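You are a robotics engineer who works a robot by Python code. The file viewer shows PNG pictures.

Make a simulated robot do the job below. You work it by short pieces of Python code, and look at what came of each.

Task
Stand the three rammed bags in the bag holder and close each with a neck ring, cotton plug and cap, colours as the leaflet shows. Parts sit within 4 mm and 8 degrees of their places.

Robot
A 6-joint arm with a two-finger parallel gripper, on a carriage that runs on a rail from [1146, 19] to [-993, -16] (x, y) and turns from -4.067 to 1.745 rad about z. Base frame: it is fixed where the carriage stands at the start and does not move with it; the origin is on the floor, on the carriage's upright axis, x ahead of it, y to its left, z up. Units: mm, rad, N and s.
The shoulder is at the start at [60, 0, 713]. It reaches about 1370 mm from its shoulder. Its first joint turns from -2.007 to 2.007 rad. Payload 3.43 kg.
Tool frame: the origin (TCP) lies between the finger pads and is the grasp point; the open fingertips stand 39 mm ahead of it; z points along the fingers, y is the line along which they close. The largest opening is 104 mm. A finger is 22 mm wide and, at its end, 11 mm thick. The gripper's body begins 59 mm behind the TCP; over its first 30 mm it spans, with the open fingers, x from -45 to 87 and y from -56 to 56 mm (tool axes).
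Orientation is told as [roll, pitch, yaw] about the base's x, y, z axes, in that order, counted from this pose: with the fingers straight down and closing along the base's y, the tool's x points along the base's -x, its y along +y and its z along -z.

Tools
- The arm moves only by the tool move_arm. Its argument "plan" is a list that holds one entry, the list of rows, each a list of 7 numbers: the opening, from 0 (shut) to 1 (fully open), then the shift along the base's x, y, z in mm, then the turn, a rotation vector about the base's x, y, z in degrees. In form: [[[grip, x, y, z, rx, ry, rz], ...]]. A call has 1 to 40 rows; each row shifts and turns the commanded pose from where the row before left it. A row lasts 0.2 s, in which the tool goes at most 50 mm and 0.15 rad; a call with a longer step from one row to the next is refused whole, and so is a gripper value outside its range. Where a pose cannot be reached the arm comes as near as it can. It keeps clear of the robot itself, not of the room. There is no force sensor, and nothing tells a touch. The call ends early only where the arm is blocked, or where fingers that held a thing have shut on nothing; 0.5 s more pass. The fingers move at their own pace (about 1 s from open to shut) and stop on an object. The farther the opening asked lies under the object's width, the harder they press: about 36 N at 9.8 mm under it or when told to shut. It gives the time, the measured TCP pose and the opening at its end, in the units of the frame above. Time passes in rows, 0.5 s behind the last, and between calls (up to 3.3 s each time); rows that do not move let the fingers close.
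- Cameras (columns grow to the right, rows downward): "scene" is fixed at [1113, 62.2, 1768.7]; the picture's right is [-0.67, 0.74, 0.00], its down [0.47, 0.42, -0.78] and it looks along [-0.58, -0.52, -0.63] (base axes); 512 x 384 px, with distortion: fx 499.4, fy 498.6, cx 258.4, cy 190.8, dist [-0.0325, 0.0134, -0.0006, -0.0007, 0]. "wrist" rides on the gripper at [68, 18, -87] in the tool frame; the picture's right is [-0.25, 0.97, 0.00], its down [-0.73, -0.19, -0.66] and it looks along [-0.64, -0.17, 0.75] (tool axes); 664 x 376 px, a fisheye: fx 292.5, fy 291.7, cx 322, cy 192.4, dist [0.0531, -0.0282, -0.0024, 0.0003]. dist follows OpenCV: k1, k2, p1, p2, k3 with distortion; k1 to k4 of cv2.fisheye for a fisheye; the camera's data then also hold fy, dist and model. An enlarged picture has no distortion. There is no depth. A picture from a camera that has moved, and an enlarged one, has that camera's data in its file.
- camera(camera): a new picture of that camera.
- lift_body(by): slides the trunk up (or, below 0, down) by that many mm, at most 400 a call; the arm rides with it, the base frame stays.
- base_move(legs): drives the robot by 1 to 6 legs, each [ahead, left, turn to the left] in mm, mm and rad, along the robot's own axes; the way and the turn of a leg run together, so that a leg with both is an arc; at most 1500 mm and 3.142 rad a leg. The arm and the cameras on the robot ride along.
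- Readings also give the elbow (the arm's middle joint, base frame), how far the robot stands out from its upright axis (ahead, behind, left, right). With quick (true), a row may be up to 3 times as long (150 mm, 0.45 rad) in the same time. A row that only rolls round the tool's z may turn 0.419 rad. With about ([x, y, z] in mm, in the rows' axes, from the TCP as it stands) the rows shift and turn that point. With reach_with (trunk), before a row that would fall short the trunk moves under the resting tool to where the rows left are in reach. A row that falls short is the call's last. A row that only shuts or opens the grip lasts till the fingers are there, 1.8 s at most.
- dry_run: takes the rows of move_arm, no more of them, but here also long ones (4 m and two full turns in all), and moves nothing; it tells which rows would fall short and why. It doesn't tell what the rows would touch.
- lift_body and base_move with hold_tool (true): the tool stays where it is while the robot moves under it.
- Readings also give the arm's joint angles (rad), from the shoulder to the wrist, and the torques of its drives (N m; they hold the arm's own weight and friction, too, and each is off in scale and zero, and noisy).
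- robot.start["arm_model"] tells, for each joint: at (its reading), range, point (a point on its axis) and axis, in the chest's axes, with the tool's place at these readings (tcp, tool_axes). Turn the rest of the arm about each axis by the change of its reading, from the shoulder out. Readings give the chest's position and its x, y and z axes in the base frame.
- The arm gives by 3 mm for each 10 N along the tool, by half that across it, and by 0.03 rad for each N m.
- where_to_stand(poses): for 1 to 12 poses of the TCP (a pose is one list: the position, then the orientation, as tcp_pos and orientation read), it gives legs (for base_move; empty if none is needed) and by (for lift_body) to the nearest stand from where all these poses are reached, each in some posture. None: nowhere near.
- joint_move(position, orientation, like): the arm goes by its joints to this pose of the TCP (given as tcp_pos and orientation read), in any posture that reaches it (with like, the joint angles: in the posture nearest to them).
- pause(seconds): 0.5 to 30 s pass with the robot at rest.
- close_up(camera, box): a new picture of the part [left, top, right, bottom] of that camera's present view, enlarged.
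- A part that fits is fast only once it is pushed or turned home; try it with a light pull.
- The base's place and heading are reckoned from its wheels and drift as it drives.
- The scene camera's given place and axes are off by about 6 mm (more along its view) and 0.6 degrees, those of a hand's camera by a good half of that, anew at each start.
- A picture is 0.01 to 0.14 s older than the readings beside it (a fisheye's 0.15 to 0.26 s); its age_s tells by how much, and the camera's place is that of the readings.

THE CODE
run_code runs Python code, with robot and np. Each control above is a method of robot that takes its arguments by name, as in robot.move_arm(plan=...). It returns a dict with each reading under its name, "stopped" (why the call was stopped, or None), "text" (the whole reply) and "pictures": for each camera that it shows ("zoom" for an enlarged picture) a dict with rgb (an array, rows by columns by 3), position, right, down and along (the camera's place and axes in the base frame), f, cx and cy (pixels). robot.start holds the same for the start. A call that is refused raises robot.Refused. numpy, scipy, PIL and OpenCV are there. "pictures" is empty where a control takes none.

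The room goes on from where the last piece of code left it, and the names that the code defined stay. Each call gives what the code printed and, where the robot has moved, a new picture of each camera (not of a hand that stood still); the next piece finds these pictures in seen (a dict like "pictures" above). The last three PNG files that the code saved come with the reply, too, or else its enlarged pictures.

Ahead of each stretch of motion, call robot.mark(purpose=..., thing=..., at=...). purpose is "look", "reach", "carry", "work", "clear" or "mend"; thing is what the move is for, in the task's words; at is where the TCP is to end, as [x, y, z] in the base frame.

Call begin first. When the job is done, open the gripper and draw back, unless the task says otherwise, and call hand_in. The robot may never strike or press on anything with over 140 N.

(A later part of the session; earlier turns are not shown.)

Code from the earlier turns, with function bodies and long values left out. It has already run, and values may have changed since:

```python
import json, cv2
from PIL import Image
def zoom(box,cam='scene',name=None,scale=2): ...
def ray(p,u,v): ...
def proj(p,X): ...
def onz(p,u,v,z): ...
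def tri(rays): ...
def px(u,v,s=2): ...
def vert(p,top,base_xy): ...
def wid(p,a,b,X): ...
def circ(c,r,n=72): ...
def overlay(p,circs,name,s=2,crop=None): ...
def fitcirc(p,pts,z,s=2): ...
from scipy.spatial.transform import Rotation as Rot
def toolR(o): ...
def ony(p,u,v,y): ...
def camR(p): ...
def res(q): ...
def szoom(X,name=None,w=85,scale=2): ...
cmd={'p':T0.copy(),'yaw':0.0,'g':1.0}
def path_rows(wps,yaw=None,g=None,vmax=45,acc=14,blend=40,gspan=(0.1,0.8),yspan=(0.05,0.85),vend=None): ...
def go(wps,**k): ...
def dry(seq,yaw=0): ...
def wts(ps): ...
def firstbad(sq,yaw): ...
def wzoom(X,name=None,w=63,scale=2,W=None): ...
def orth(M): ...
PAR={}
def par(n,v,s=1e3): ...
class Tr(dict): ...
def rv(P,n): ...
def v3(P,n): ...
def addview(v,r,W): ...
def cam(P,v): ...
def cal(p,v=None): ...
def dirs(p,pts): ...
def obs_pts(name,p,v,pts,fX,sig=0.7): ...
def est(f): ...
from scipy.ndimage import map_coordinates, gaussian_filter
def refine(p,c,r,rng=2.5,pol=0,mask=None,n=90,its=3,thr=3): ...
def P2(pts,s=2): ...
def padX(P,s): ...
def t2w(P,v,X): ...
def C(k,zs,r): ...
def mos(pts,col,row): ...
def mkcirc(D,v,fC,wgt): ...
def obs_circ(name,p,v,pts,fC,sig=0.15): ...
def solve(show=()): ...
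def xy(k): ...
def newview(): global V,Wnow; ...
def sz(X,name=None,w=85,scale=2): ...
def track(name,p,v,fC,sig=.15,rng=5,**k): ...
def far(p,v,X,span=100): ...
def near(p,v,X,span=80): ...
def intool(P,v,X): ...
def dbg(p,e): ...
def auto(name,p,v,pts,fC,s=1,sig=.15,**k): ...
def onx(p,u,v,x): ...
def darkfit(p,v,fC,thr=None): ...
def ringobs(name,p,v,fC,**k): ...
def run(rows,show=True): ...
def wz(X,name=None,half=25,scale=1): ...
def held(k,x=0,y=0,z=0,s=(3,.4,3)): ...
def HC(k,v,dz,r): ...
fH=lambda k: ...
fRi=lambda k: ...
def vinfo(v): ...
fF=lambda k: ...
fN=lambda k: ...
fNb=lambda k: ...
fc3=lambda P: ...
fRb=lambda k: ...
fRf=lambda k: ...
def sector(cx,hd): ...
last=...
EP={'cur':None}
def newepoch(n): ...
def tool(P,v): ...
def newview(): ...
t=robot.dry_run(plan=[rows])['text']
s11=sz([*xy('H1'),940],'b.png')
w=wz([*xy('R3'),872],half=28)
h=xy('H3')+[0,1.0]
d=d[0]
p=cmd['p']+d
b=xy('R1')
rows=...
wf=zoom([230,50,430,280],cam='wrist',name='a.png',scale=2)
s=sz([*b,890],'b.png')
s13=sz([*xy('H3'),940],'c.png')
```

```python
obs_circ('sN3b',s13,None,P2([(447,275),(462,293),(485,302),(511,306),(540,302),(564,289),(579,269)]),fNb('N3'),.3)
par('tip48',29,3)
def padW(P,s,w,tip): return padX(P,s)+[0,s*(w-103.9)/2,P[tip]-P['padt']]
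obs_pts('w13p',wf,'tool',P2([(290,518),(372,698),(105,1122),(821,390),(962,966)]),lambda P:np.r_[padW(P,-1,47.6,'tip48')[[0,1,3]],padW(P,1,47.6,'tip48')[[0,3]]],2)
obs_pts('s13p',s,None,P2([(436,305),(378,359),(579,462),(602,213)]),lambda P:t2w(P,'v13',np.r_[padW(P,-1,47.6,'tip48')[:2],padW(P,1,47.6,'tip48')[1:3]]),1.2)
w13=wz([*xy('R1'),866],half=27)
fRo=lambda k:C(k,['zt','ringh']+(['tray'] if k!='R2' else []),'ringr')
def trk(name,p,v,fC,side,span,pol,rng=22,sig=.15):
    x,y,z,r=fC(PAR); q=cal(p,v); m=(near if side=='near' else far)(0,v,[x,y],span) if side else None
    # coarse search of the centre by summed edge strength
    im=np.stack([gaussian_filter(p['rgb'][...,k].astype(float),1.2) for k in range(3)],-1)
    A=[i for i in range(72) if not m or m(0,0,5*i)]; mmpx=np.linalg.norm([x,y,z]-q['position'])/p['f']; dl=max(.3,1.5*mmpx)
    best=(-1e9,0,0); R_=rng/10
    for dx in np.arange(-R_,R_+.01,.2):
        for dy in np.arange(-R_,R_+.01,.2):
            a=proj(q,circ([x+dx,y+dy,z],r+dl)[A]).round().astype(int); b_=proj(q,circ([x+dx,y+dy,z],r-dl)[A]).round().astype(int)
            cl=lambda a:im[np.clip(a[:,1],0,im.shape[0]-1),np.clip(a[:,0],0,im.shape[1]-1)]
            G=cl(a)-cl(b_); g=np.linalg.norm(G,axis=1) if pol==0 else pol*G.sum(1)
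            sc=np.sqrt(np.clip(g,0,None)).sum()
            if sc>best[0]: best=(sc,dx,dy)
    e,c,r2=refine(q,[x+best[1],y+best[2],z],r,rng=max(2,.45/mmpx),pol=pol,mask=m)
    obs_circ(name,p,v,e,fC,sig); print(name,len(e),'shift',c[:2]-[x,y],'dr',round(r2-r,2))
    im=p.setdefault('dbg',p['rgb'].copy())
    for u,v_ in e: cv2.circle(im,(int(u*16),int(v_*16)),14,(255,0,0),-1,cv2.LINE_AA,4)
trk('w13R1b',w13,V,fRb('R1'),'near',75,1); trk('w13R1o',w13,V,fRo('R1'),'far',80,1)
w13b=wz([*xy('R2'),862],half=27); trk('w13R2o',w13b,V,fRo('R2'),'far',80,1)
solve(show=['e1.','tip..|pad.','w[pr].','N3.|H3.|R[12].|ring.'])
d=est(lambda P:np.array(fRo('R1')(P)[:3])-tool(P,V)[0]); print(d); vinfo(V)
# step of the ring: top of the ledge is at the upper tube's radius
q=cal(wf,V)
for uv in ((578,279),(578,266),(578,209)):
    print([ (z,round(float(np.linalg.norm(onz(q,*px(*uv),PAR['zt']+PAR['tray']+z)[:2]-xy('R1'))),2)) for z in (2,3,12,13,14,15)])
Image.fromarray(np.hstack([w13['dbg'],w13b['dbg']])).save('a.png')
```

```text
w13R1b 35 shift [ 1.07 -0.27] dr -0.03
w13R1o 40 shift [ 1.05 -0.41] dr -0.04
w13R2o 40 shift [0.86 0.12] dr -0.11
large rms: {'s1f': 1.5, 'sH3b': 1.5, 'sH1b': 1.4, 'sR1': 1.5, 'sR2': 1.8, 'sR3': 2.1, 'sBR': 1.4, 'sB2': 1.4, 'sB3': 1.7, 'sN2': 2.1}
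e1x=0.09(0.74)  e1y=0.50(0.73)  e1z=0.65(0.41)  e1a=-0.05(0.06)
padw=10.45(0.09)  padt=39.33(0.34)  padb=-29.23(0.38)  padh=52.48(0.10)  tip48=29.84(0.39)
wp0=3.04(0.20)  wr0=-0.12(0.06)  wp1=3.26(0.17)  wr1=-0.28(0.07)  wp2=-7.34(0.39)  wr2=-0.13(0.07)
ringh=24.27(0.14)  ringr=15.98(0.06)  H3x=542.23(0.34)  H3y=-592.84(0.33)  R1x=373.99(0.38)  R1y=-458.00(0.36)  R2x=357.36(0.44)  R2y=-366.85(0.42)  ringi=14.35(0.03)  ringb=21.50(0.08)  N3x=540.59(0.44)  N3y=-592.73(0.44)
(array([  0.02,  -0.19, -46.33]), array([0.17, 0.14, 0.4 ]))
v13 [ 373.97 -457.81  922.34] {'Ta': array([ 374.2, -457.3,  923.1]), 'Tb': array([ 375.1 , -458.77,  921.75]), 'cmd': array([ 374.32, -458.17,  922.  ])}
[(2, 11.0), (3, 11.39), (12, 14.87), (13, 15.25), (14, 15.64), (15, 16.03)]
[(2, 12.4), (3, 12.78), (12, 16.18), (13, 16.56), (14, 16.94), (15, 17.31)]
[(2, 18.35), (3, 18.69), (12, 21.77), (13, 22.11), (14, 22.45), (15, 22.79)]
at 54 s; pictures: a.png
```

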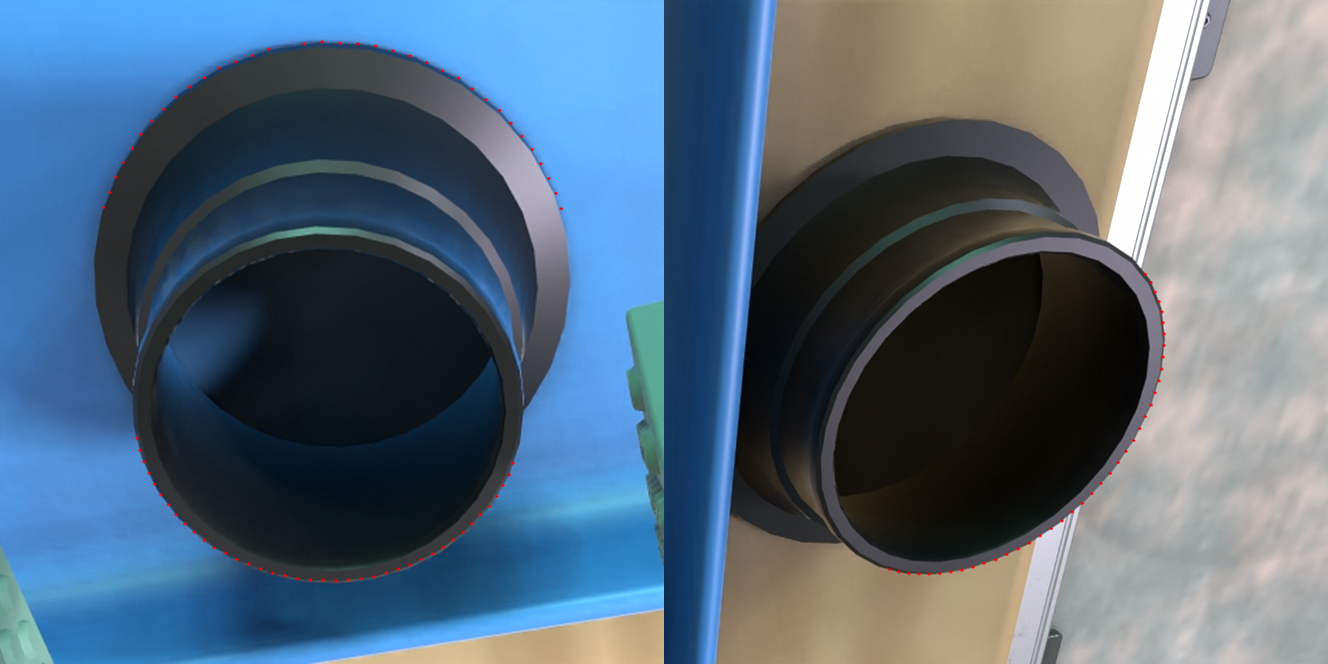

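```python
def tipz(w): return PAR['tip48']+(w-47.6)*(PAR['padt']-PAR['tip48'])/(103.9-47.6)
def w2c(X):
    """world point -> the robot's own reckoning"""
    e=EP['cur']; a=np.radians(PAR[e+'a']); Rz=Rot.from_euler('z',a).as_matrix()
    return Rz.T@(np.array(X)-EP[e]-[PAR[e+'x'],PAR[e+'y'],PAR[e+'z']])+EP[e]
d=d[0]; p=cmd['p']+d+[0,0,tipz(32)-9.0]
run(path_rows([p],acc=7)+[[0.235,0,0,0,0,0,0],[0.235,0,0,0,0,0,0]])
HB=[255,70,385,220]
wa=zoom(HB,cam='wrist')
N=w2c(fN('N1')(PAR)[:3]); ringoff=tipz(32)-9+PAR['ringh']; print(N,ringoff)
robot.mark(purpose='carry',thing='neck ring',at=[float(N[0]),float(N[1]),float(N[2]+ringoff-24)])
hv=N+[-0.5,0.3,ringoff+12]
rows=path_rows([[p[0]+5,p[1],980],[560,-520,1066],[hv[0]-15,hv[1]+5,1066],hv],blend=[50,80,25],acc=9,vmax=45)
run(rows); newview()
wb=zoom(HB,cam='wrist'); Image.fromarray(np.hstack([wa['rgb'],wb['rgb']])).save('c.png')
wf=wz([N[0],N[1],N[2]+8],'a.png',half=34,scale=2); s=sz([N[0],N[1],N[2]],'b.png')
```

```text
6 rows; cmd [ 374.35 -458.36  893.88] 4.7 | tcp [374.3, -458.2, 894.1] [-0.002, 0.0, 0.083] w 31.3 stop None tq [-1.7, -45.77, -0.15, -4.8, 0.33, 1.17, -0.91]
[ 763.66 -596.11  996.4 ] 42.47897247275854
16 rows; cmd [ 763.16 -595.81 1050.88] 4.7 | tcp [762.2, -594.8, 1050.5] [-0.002, 0.0, 0.083] w 31.3 stop None tq [-3.62, -72.21, -0.97, -11.47, 0.17, 1.17, -1.25]
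view v14
at 60 s; pictures: scene, wrist, c.png, a.png, b.png
```

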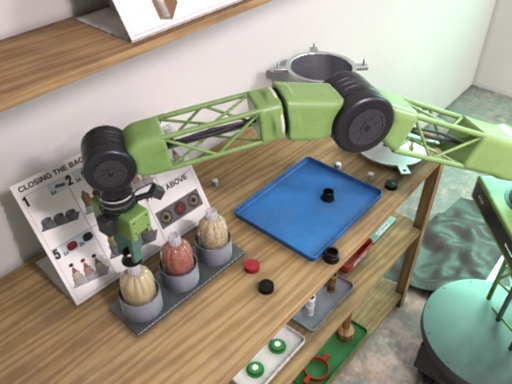

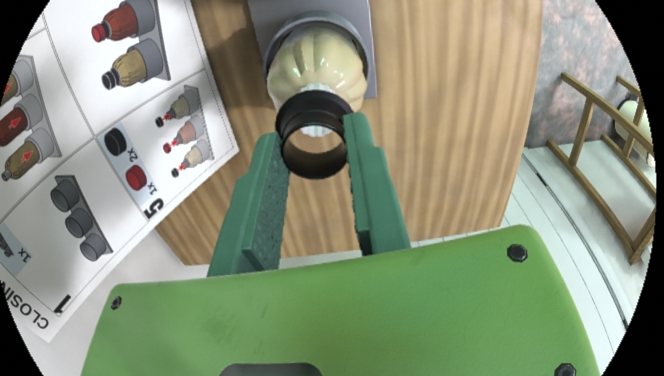

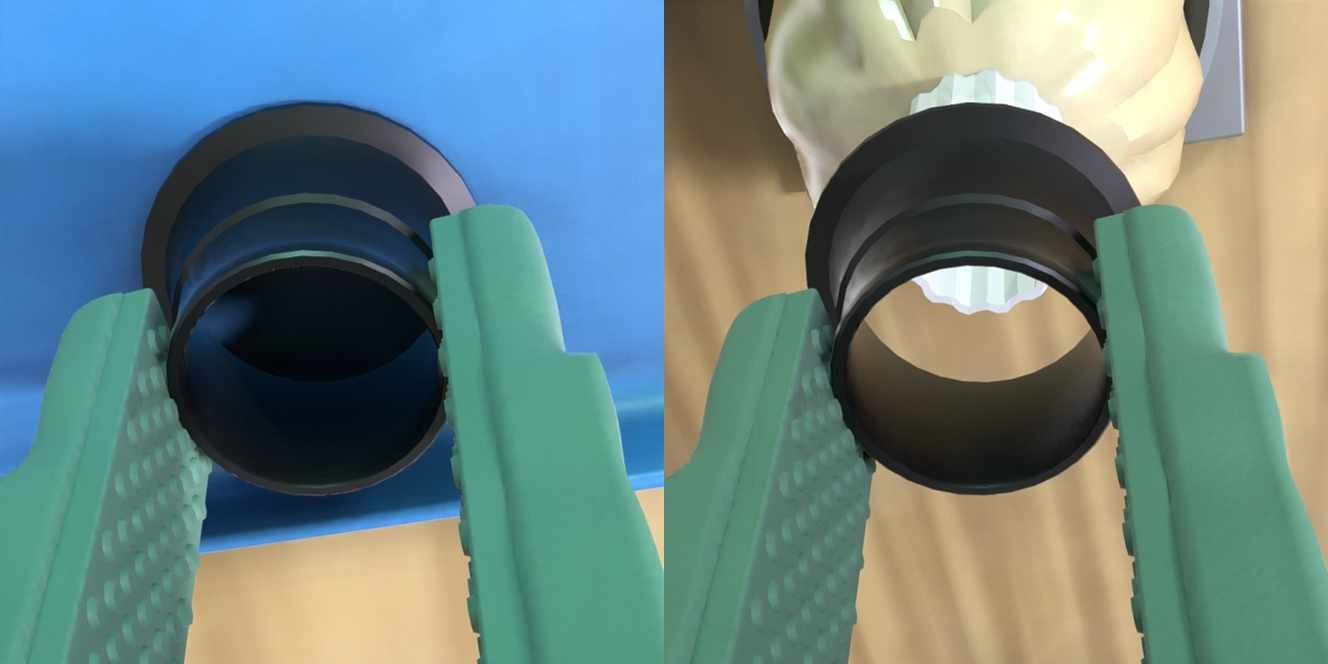

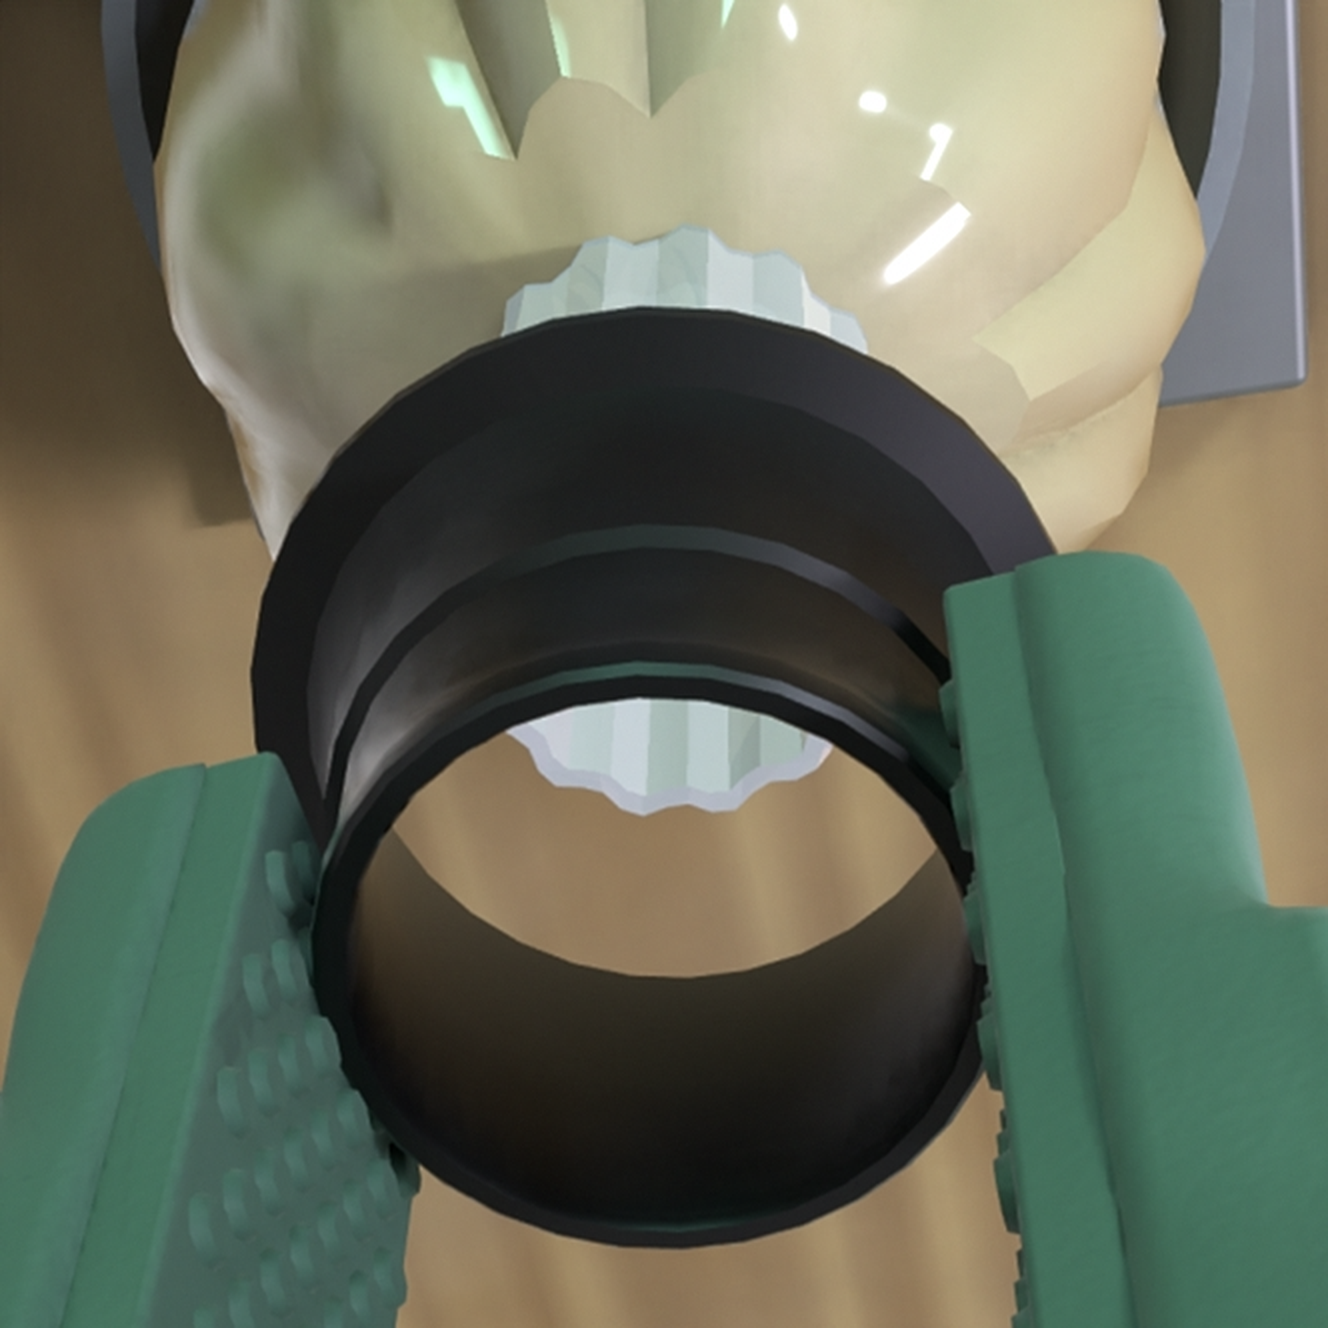

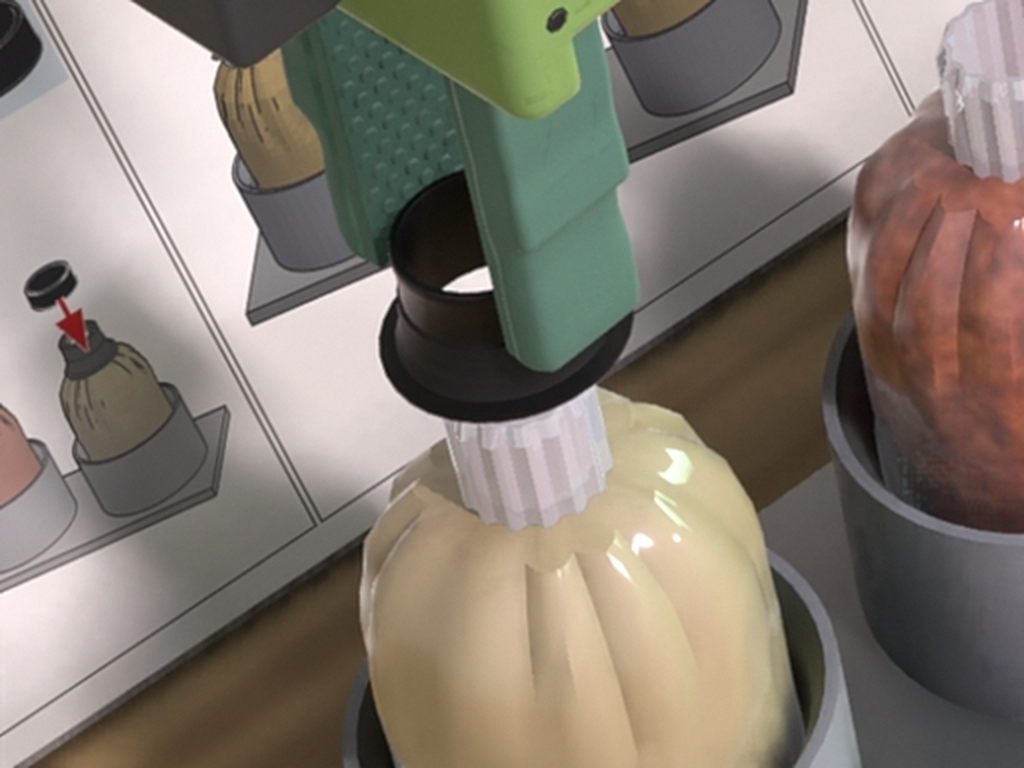

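```python
def ring_held(k,wf,s):
    held(k,0,0,18.2,(1.5,.5,1))
    trk(f'{V}{k}b',wf,V,HC(k,V,['ringh'],'ringb'),'near',52,1); trk(f'{V}{k}o',wf,V,HC(k,V,[],'ringr'),'far',50,1)
    trk(f'{V}{k}s',s,None,HC(k,V,['ringh'],'ringb'),'near',75,1,rng=30)
def dshow(*ps):
    H_=max(p['dbg'].shape[0] for p in ps)
    Image.fromarray(np.hstack([np.pad(p['dbg'],((0,H_-p['dbg'].shape[0]),(0,0),(0,0))) for p in ps])).save('a.png')
ring_held('hR1',wf,s)
obs_circ(V+'nb',wf,V,P2([(521,287),(596,237),(692,226),(785,253),(848,313)]),fNb('N1'),.3)
obs_circ(V+'nt',wf,V,P2([(553,785),(643,815),(734,812),(807,777)]),fN('N1'),.3)
obs_circ(V+'snb',s,None,P2([(463,506),(486,524),(518,529),(551,525),(580,511),(602,488),(611,464)]),fNb('N1'),.3)
solve(show=['hR1.','N1.|bagh|nbh|neckr|nbr'])
def off(hk,fT,dz=0,v=None):
    v=v or V
    d=est(lambda P:np.array(fT(P)[:3])-t2w(P,v,v3(P,hk)+[0,0,P[dz] if isinstance(dz,str) else dz])[0]); print('target - held',d); vinfo(v); return d[0]
d=off('hR1',fNb('N1'),'ringh'); dshow(wf,s)
q=cal(wf,V); zb_=HC('hR1',V,['ringh'],'ringb')(PAR); print(zb_,fitcirc(q,[(400,838),(500,932),(680,977),(830,943),(930,858)],zb_[2]))
```

```text
v14hR1b 26 shift [ 0.6  -0.21] dr 0.09
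v14hR1o 25 shift [ 0.74 -0.28] dr -0.15
v14hR1s 38 shift [ 0.45 -0.83] dr -0.18
large rms: {'s1f': 1.5, 'sH3b': 1.5, 'sH1b': 1.4, 'sR1': 1.5, 'sR2': 1.8, 'sR3': 2.1, 'sBR': 1.4, 'sB2': 1.4, 'sB3': 1.7, 'sN2': 2.1}
hR10=-0.35(0.17)  hR11=-0.20(0.11)  hR12=17.94(0.39)
bagh=139.33(0.23)  neckr=12.03(0.06)  nbh=115.14(0.24)  nbr=13.24(0.07)  N1x=763.19(0.48)  N1y=-596.53(0.54)
target - held (array([  1.19,  -0.23, -36.32]), array([0.11, 0.17, 0.25]))
v14 [ 761.57 -596.06 1051.4 ] {'Ta': array([ 762.2, -594.8, 1050.5]), 'Tb': array([ 761.53, -595.79, 1050.75]), 'cmd': array([ 763.16, -595.81, 1050.88])}
(np.float64(761.9964049864858), np.float64(-596.2931742607419), np.float64(1009.1524667211811), np.float64(21.467969236567082)) (array([ 761.91, -596.15,   16.41]), array([-0.  ,  0.03, -0.09,  0.1 , -0.04]))
at 60 s; pictures: a.png
```

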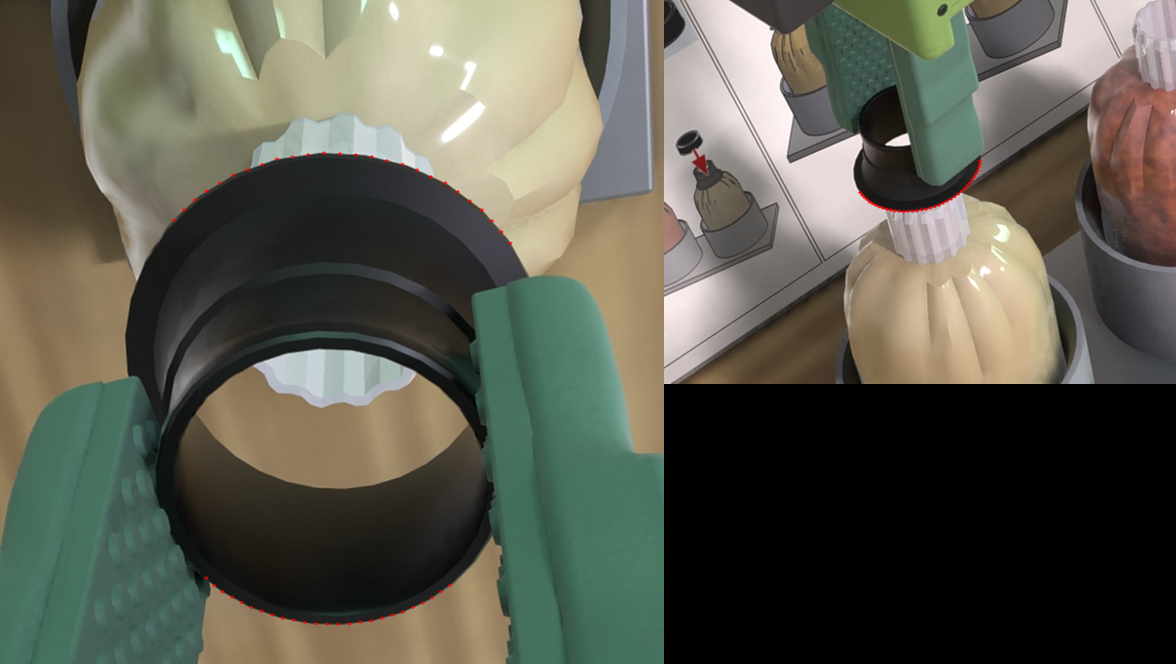

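```python
p=cmd['p']+[0.7,-0.1,d[2]-0.5]
go([[p[0],p[1],cmd['p'][2]-8],p],blend=4,acc=4,vmax=8); newview()
wf=zoom(HB,cam='wrist',name='a.png',scale=2); s=sz([N[0],N[1],N[2]],'b.png')
```

```text
7 rows; cmd [ 763.86 -595.91 1014.06] 4.7 | tcp [764.3, -595.4, 1016.0] [-0.002, 0.0, 0.083] w 31.3 stop None tq [-3.56, -66.79, -1.48, -9.51, 0.53, 0.75, -0.88]
view v15
at 62 s; pictures: scene, wrist, a.png, b.png
```

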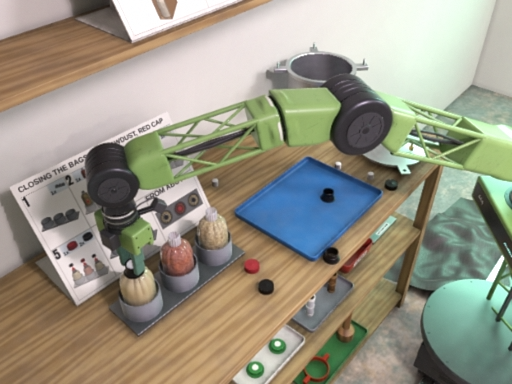

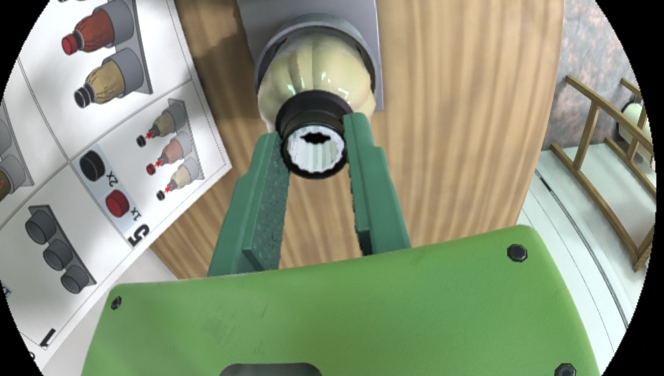

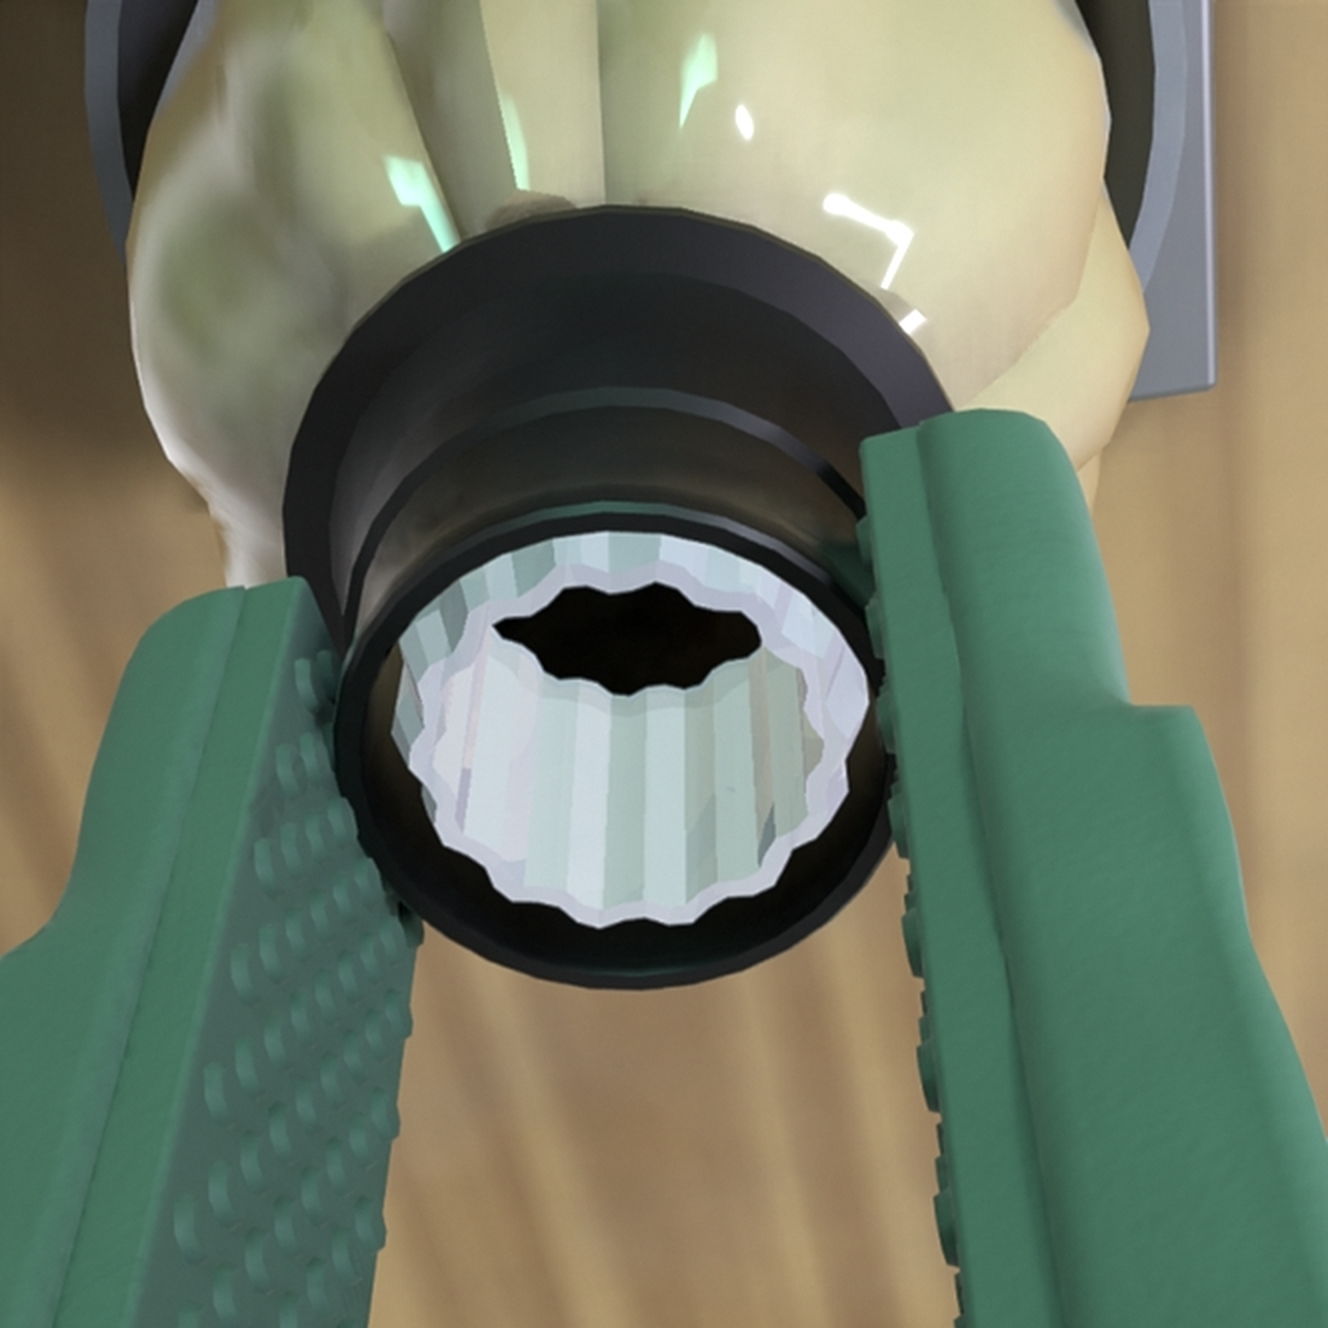

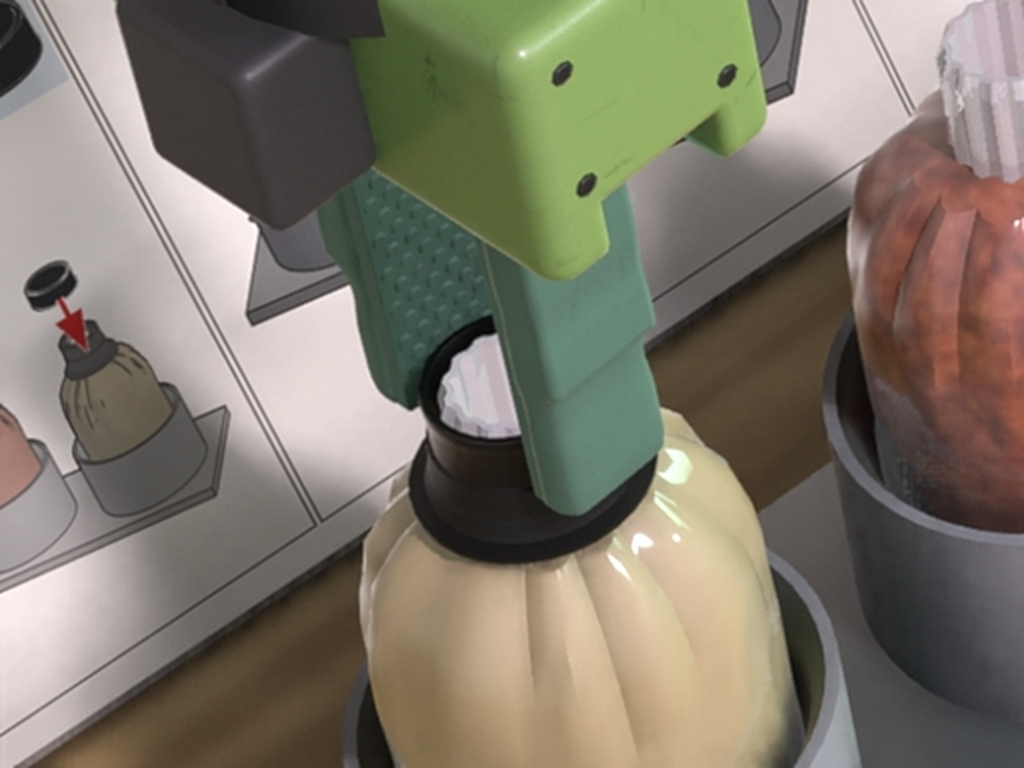

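```python
ring_held('hR1b',wf,s)
obs_circ(V+'nt',wf,V,P2([(409,765),(443,845),(508,900),(598,927),(690,925),(772,889),(828,832),(848,757),(830,678),(783,611),(703,572),(640,560),(561,565),(480,608),(425,683)]),fN('N1'),.3)
solve(show=['hR1.*','N1.|bagh|nbh|neckr|nbr']); d=off('hR1b',fNb('N1'),'ringh')
def shift(a,b,box):
    """pixel shift of a patch from picture a to b"""
    l,t,r_,b_=box; A=a['rgb'][t:b_,l:r_]; m=cv2.matchTemplate(b['rgb'],A,cv2.TM_CCOEFF_NORMED); j,i=np.unravel_index(m.argmax(),m.shape)
    sub=lambda a,b,c:.5*(a-c)/(a-2*b+c)
    return np.array([i+sub(*m[j,i-1:i+2])-l,j+sub(*m[j-1:j+2,i])-t,m.max()])
robot.mark(purpose='work',thing='neck ring',at=[float(x) for x in cmd['p']])
run([[cmd['g'],0,0,-2,0,0,0],[cmd['g'],0,0,-1.5,0,0,0]])
wg=zoom(HB,cam='wrist'); sg=sz(N)
print('neck in wrist',shift(wf,wg,(240,285,390,355)),'ring in wrist',shift(wf,wg,(250,478,380,510)),'ring in scene',shift(s,sg,(200,240,300,290)),'hand in scene',shift(s,sg,(250,20,330,110)))
Image.fromarray(np.hstack([wf['rgb'],wg['rgb']])).save('a.png');Image.fromarray(np.hstack([s['rgb'],sg['rgb']])).save('b.png')
```

```text
v15hR1bb 26 shift [ 0.46 -0.23] dr 0.03
v15hR1bo 25 shift [ 0.61 -0.31] dr -0.17
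v15hR1bs 37 shift [-0.49 -0.51] dr -0.25
large rms: {'s1f': 1.5, 'sH3b': 1.5, 'sH1b': 1.4, 'sR1': 1.5, 'sR2': 1.8, 'sR3': 2.1, 'sBR': 1.4, 'sB2': 1.4, 'sB3': 1.7, 'sN2': 2.1}
hR10=-0.32(0.17)  hR11=-0.19(0.11)  hR12=17.92(0.38)  hR1b0=-0.32(0.17)  hR1b1=-0.23(0.11)  hR1b2=18.08(0.38)
bagh=139.38(0.22)  neckr=12.05(0.05)  nbh=115.21(0.23)  nbr=13.24(0.07)  N1x=763.28(0.46)  N1y=-596.43(0.53)
target - held (array([ 0.11,  0.2 , -0.49]), array([0.11, 0.14, 0.22]))
v15 [ 762.8  -596.41 1015.79] {'Ta': array([ 764.3, -595.4, 1016. ]), 'Tb': array([ 763.52, -595.83, 1013.84]), 'cmd': array([ 763.86, -595.91, 1014.06])}
2 rows; cmd [ 763.86 -595.91 1010.56] 4.7 | tcp [764.5, -595.3, 1015.9] [-0.003, 0.0, 0.083] w 31.3 stop None tq [-2.6, -63.3, -0.35, -8.66, 0.55, 0.34, -1.01]
neck in wrist [-1.67  4.04  0.99] ring in wrist [-0.05  0.02  1.  ] ring in scene [0.49 0.58 0.99] hand in scene [1.19 1.4  0.99]
at 62 s; pictures: scene, wrist, a.png, b.png
```

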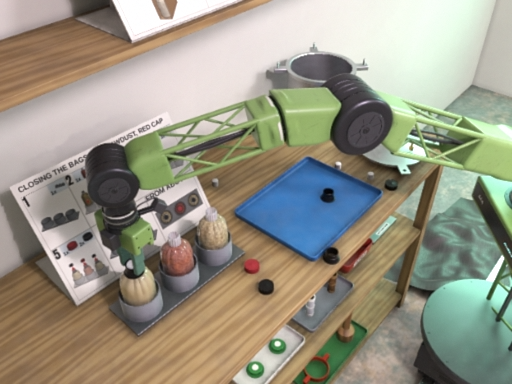

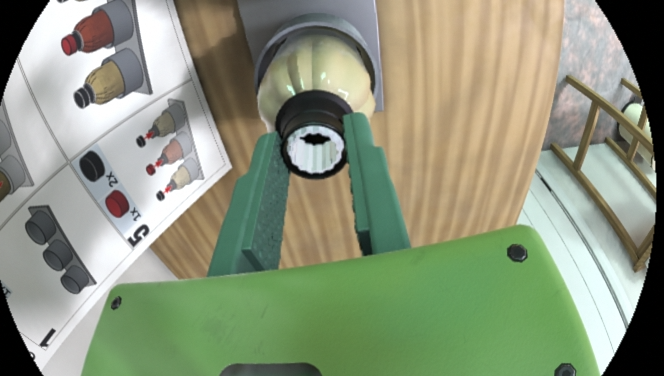

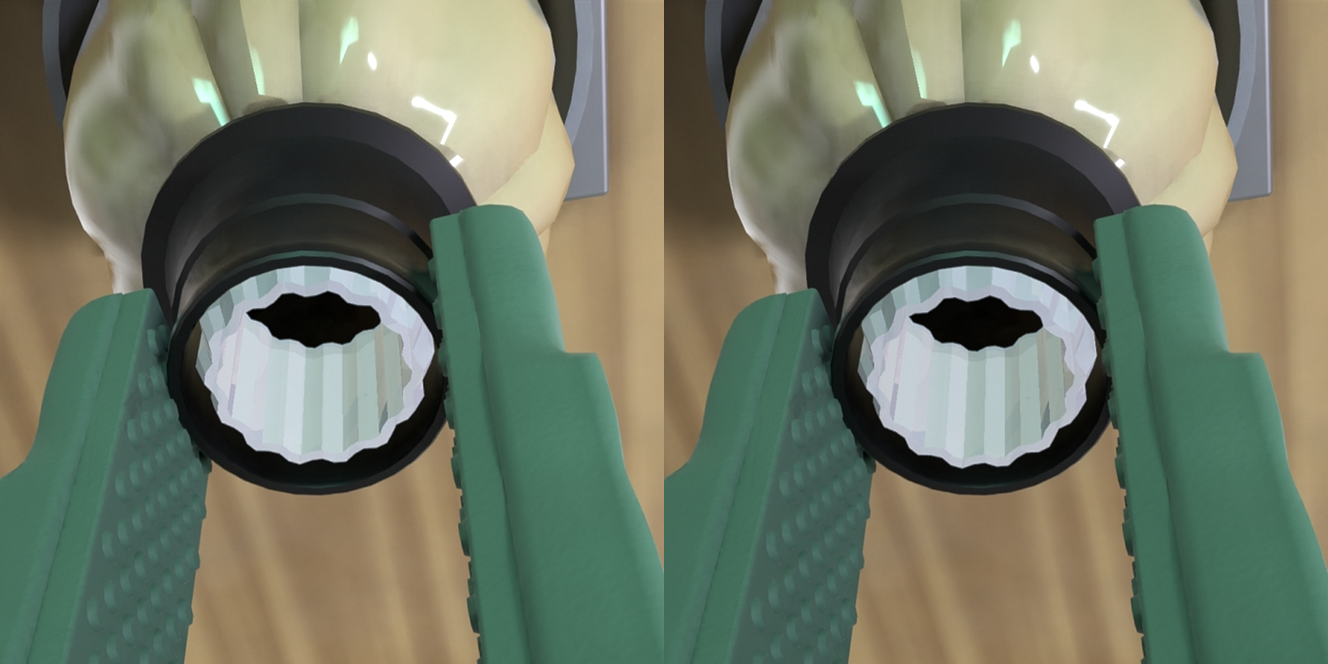

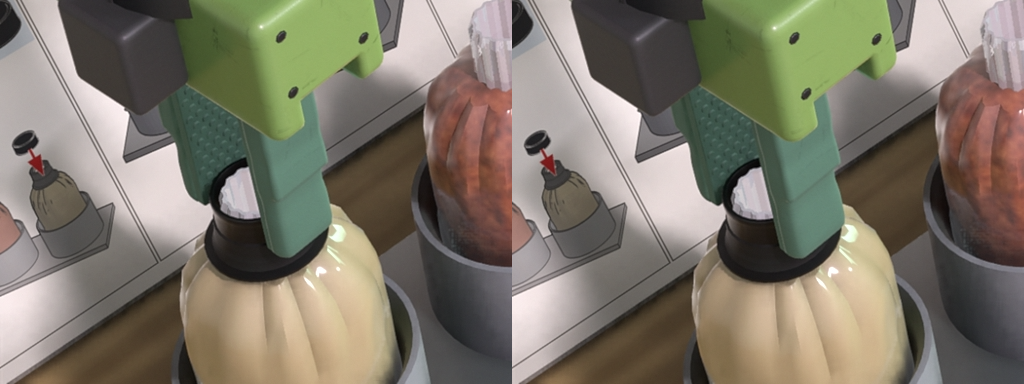

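```python
g=cmd['g']
run([[g,0,0,-3,0,0,0],[g,0,0,-2,0,0,0],[g,0,0,0,0,0,0],[g,0,0,5,0,0,0],[g,0,0,5,0,0,0],[g,0,0,3.5,0,0,0]])
wg=zoom(HB,cam='wrist'); sg=sz(N)
print('neck in wrist',shift(wf,wg,(240,285,390,355)),'ring in wrist',shift(wf,wg,(250,478,380,510)),'bag in scene',shift(s,sg,(250,290,350,370)),'hand in scene',shift(s,sg,(250,20,330,110)))
Image.fromarray(np.hstack([wf['rgb'],wg['rgb']])).save('a.png');Image.fromarray(np.hstack([s['rgb'],sg['rgb']])).save('b.png')
```

```text
6 rows; cmd [ 763.86 -595.91 1019.06] 4.7 | tcp [762.2, -595.0, 1018.0] [-0.002, 0.0, 0.083] w 31.3 stop None tq [-3.59, -74.29, -0.84, -11.03, 0.23, 1.12, -1.08]
neck in wrist [-1.65  4.31  0.98] ring in wrist [0.08 0.82 1.  ] bag in scene [-1.85 -6.24  0.99] hand in scene [-2.4  -5.97  0.96]
at 64 s; pictures: scene, wrist, a.png, b.png
```

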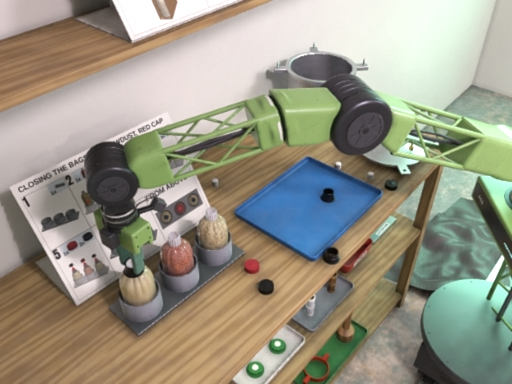

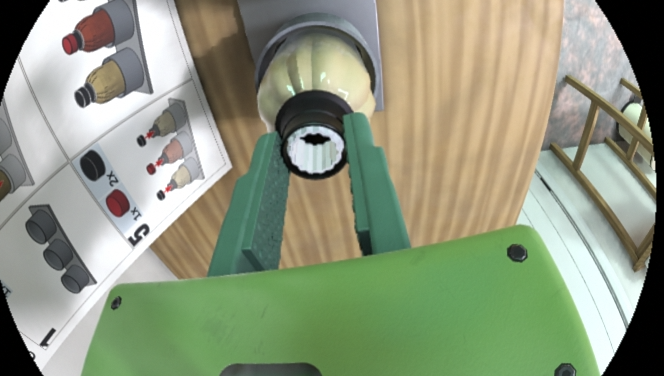

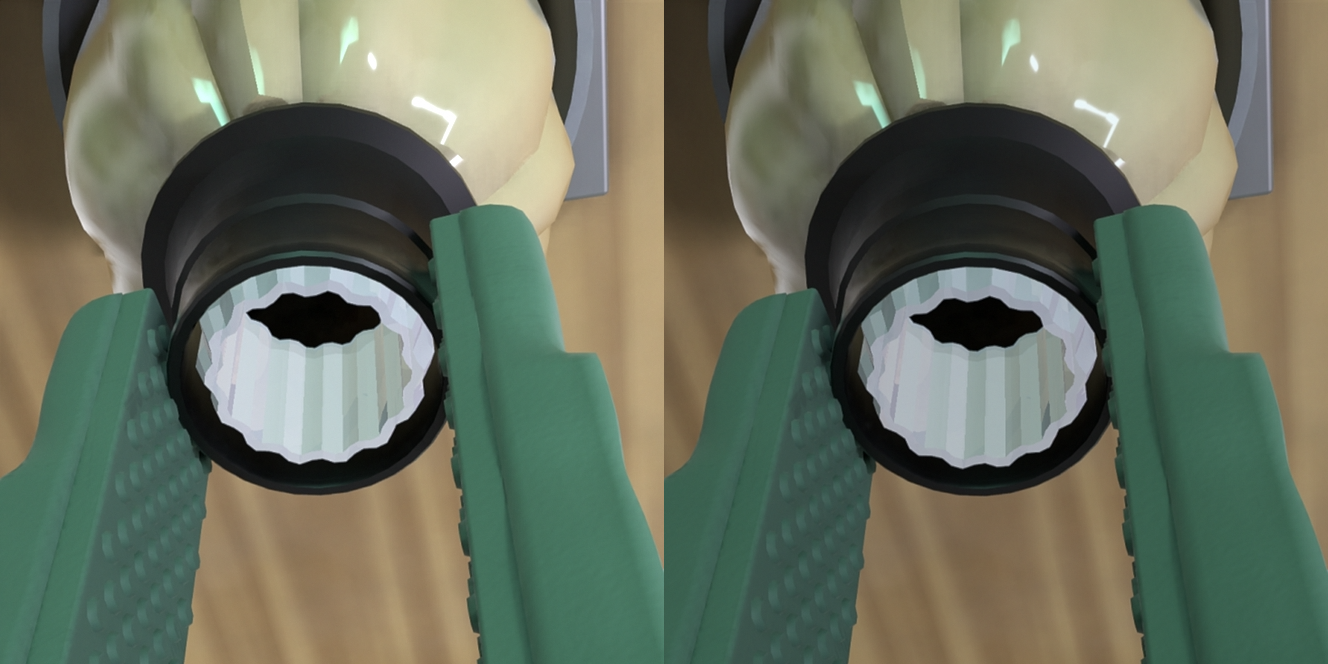

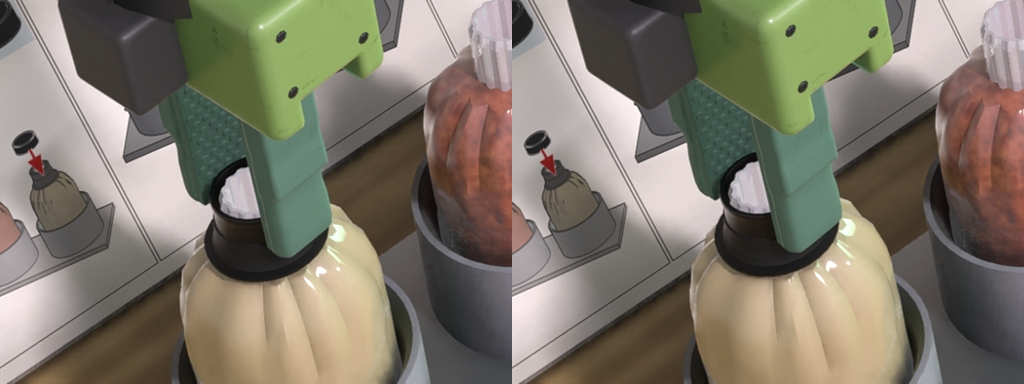

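```python
robot.mark(purpose='clear',thing='neck ring',at=[755,-594,1050])
run([[g,0,0,-4.2,0,0,0],[g,0,0,0,0,0,0],[0.46,0,0,0,0,0,0]])
G=w2c(np.array(fRo('R3')(PAR)[:3])+[0,0,tipz(32)-9])
robot.mark(purpose='reach',thing='second neck ring',at=[float(x) for x in G])
p=cmd['p']
go([[p[0]-3,p[1],1055],[560,-530,1050],[G[0]+8,G[1],975],G],blend=[25,80,55],acc=10); newview()
wf=wz(G-[0,0,28],half=27)
trk(V+'R3b',wf,V,fRb('R3'),'near',60,1); trk(V+'R3o',wf,V,fRo('R3'),'far',70,1)
solve(); d=est(lambda P:np.array(fRo('R3')(P)[:3])+[0,0,tipz(32)-9]-tool(P,V)[0]); print(d); vinfo(V); dshow(wf); d=d[0]
s=sz(N,'b.png')
```

```text
3 rows; cmd [ 763.86 -595.91 1014.86] 4.7 | tcp [762.7, -595.7, 1016.1] [-0.002, 0.0, 0.083] w 48.3 stop None tq [-2.22, -70.33, 1.28, -10.89, 0.11, 1.14, -0.94]
20 rows; cmd [ 177.64 -506.28  893.53] 4.7 | tcp [177.7, -505.1, 894.5] [-0.002, 0.0, 0.083] w 48.3 stop None tq [-2.25, -37.64, -0.38, -3.76, 0.0, 1.42, -0.98]
view v16
v16R3b 30 shift [0.8  0.69] dr -0.28
v16R3o 35 shift [1.55 0.55] dr 0.16
large rms: {'s1f': 1.5, 'sH3b': 1.5, 'sH1b': 1.4, 'sR1': 1.6, 'sR2': 1.8, 'sR3': 2.1, 'sBR': 1.4, 'sB2': 1.4, 'sB3': 1.7, 'sN2': 2.1}
(array([0.69, 0.39, 0.18]), array([0.19, 0.12, 0.39]))
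v16 [ 176.69 -506.52  894.17] {'Ta': array([ 177.7, -505.1,  894.5]), 'Tb': array([ 177.55, -506.82,  894.7 ]), 'cmd': array([ 177.64, -506.28,  893.53])}
at 69 s; pictures: scene, wrist, a.png, b.png
```

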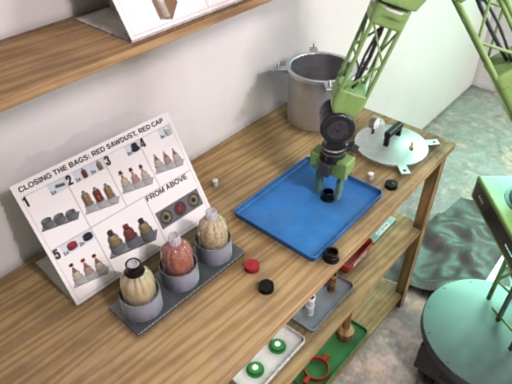

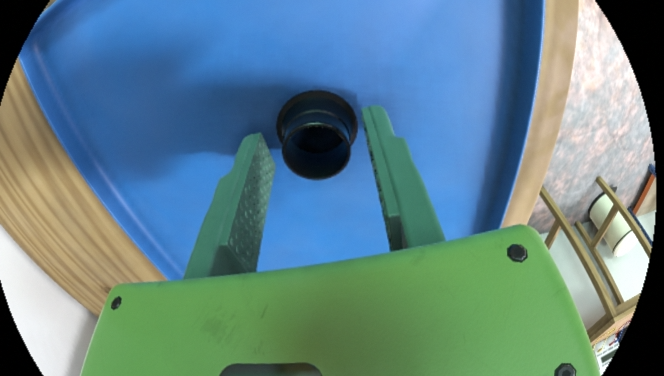

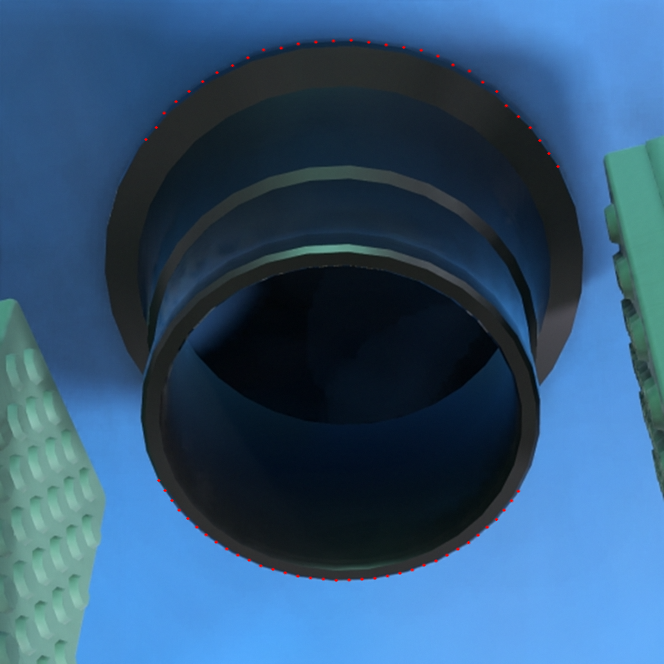

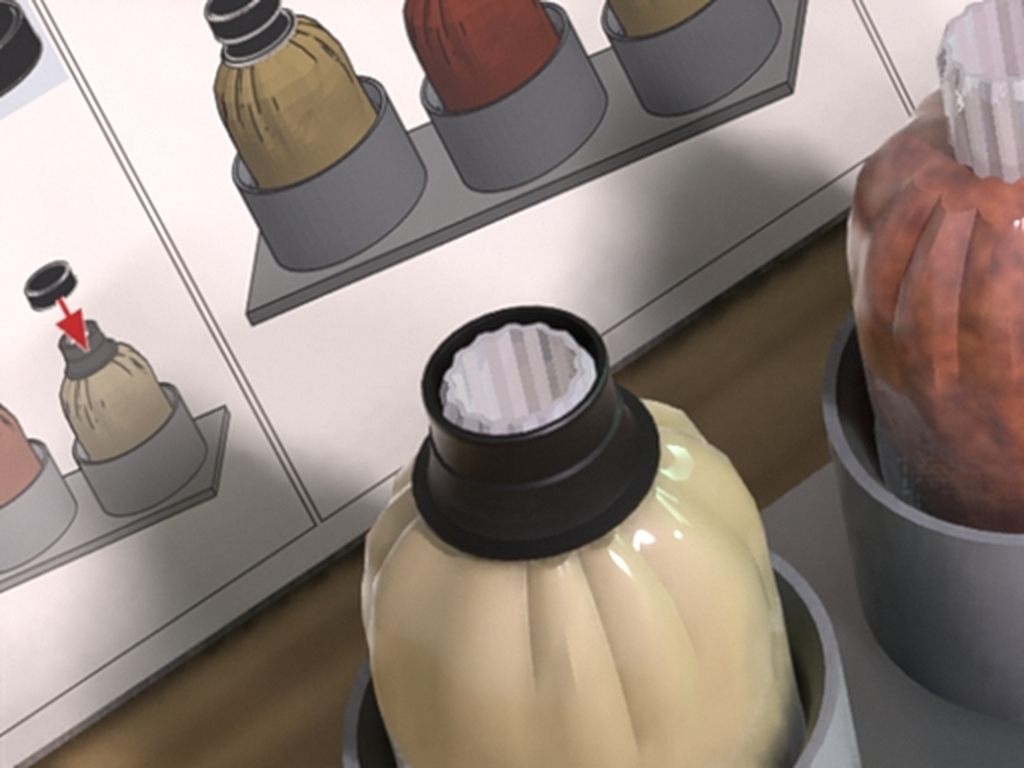

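```python
N=w2c(fN('N2')(PAR)[:3])
run([[0.235,0,0,0,0,0,0]])
robot.mark(purpose='carry',thing='second neck ring',at=[float(N[0]),float(N[1]),float(N[2]+ringoff-24)])
hv=N+[-0.7,0.3,ringoff+12]; p=cmd['p']
run(path_rows([[p[0]+5,p[1],960],[460,-545,1066],[hv[0]-15,hv[1]+4,1066],hv],blend=[45,80,25],acc=9,vmax=45)); newview()
wf=wz([N[0],N[1],N[2]+8],'c.png',half=34,scale=2); s=sz(N,'b.png')
ring_held('hR3',wf,s)
```

```text
1 rows; cmd [ 177.64 -506.28  893.53] 4.7 | tcp [177.7, -505.6, 894.3] [-0.002, 0.0, 0.083] w 29.4 stop None tq [-3.54, -38.52, -2.31, -2.3, 0.09, 1.17, -1.11]
17 rows; cmd [ 651.05 -594.96 1050.93] 4.7 | tcp [649.0, -593.3, 1053.2] [-0.002, 0.0, 0.083] w 29.4 stop None tq [-1.4, -63.39, -0.68, -12.85, 0.36, 0.86, -0.95]
view v17
v17hR3b 24 shift [ 0.92 -0.08] dr -0.06
v17hR3o 25 shift [ 1.34 -0.23] dr -0.27
v17hR3s 38 shift [1.81 0.33] dr -0.26
at 74 s; pictures: scene, wrist, c.png, b.png
```

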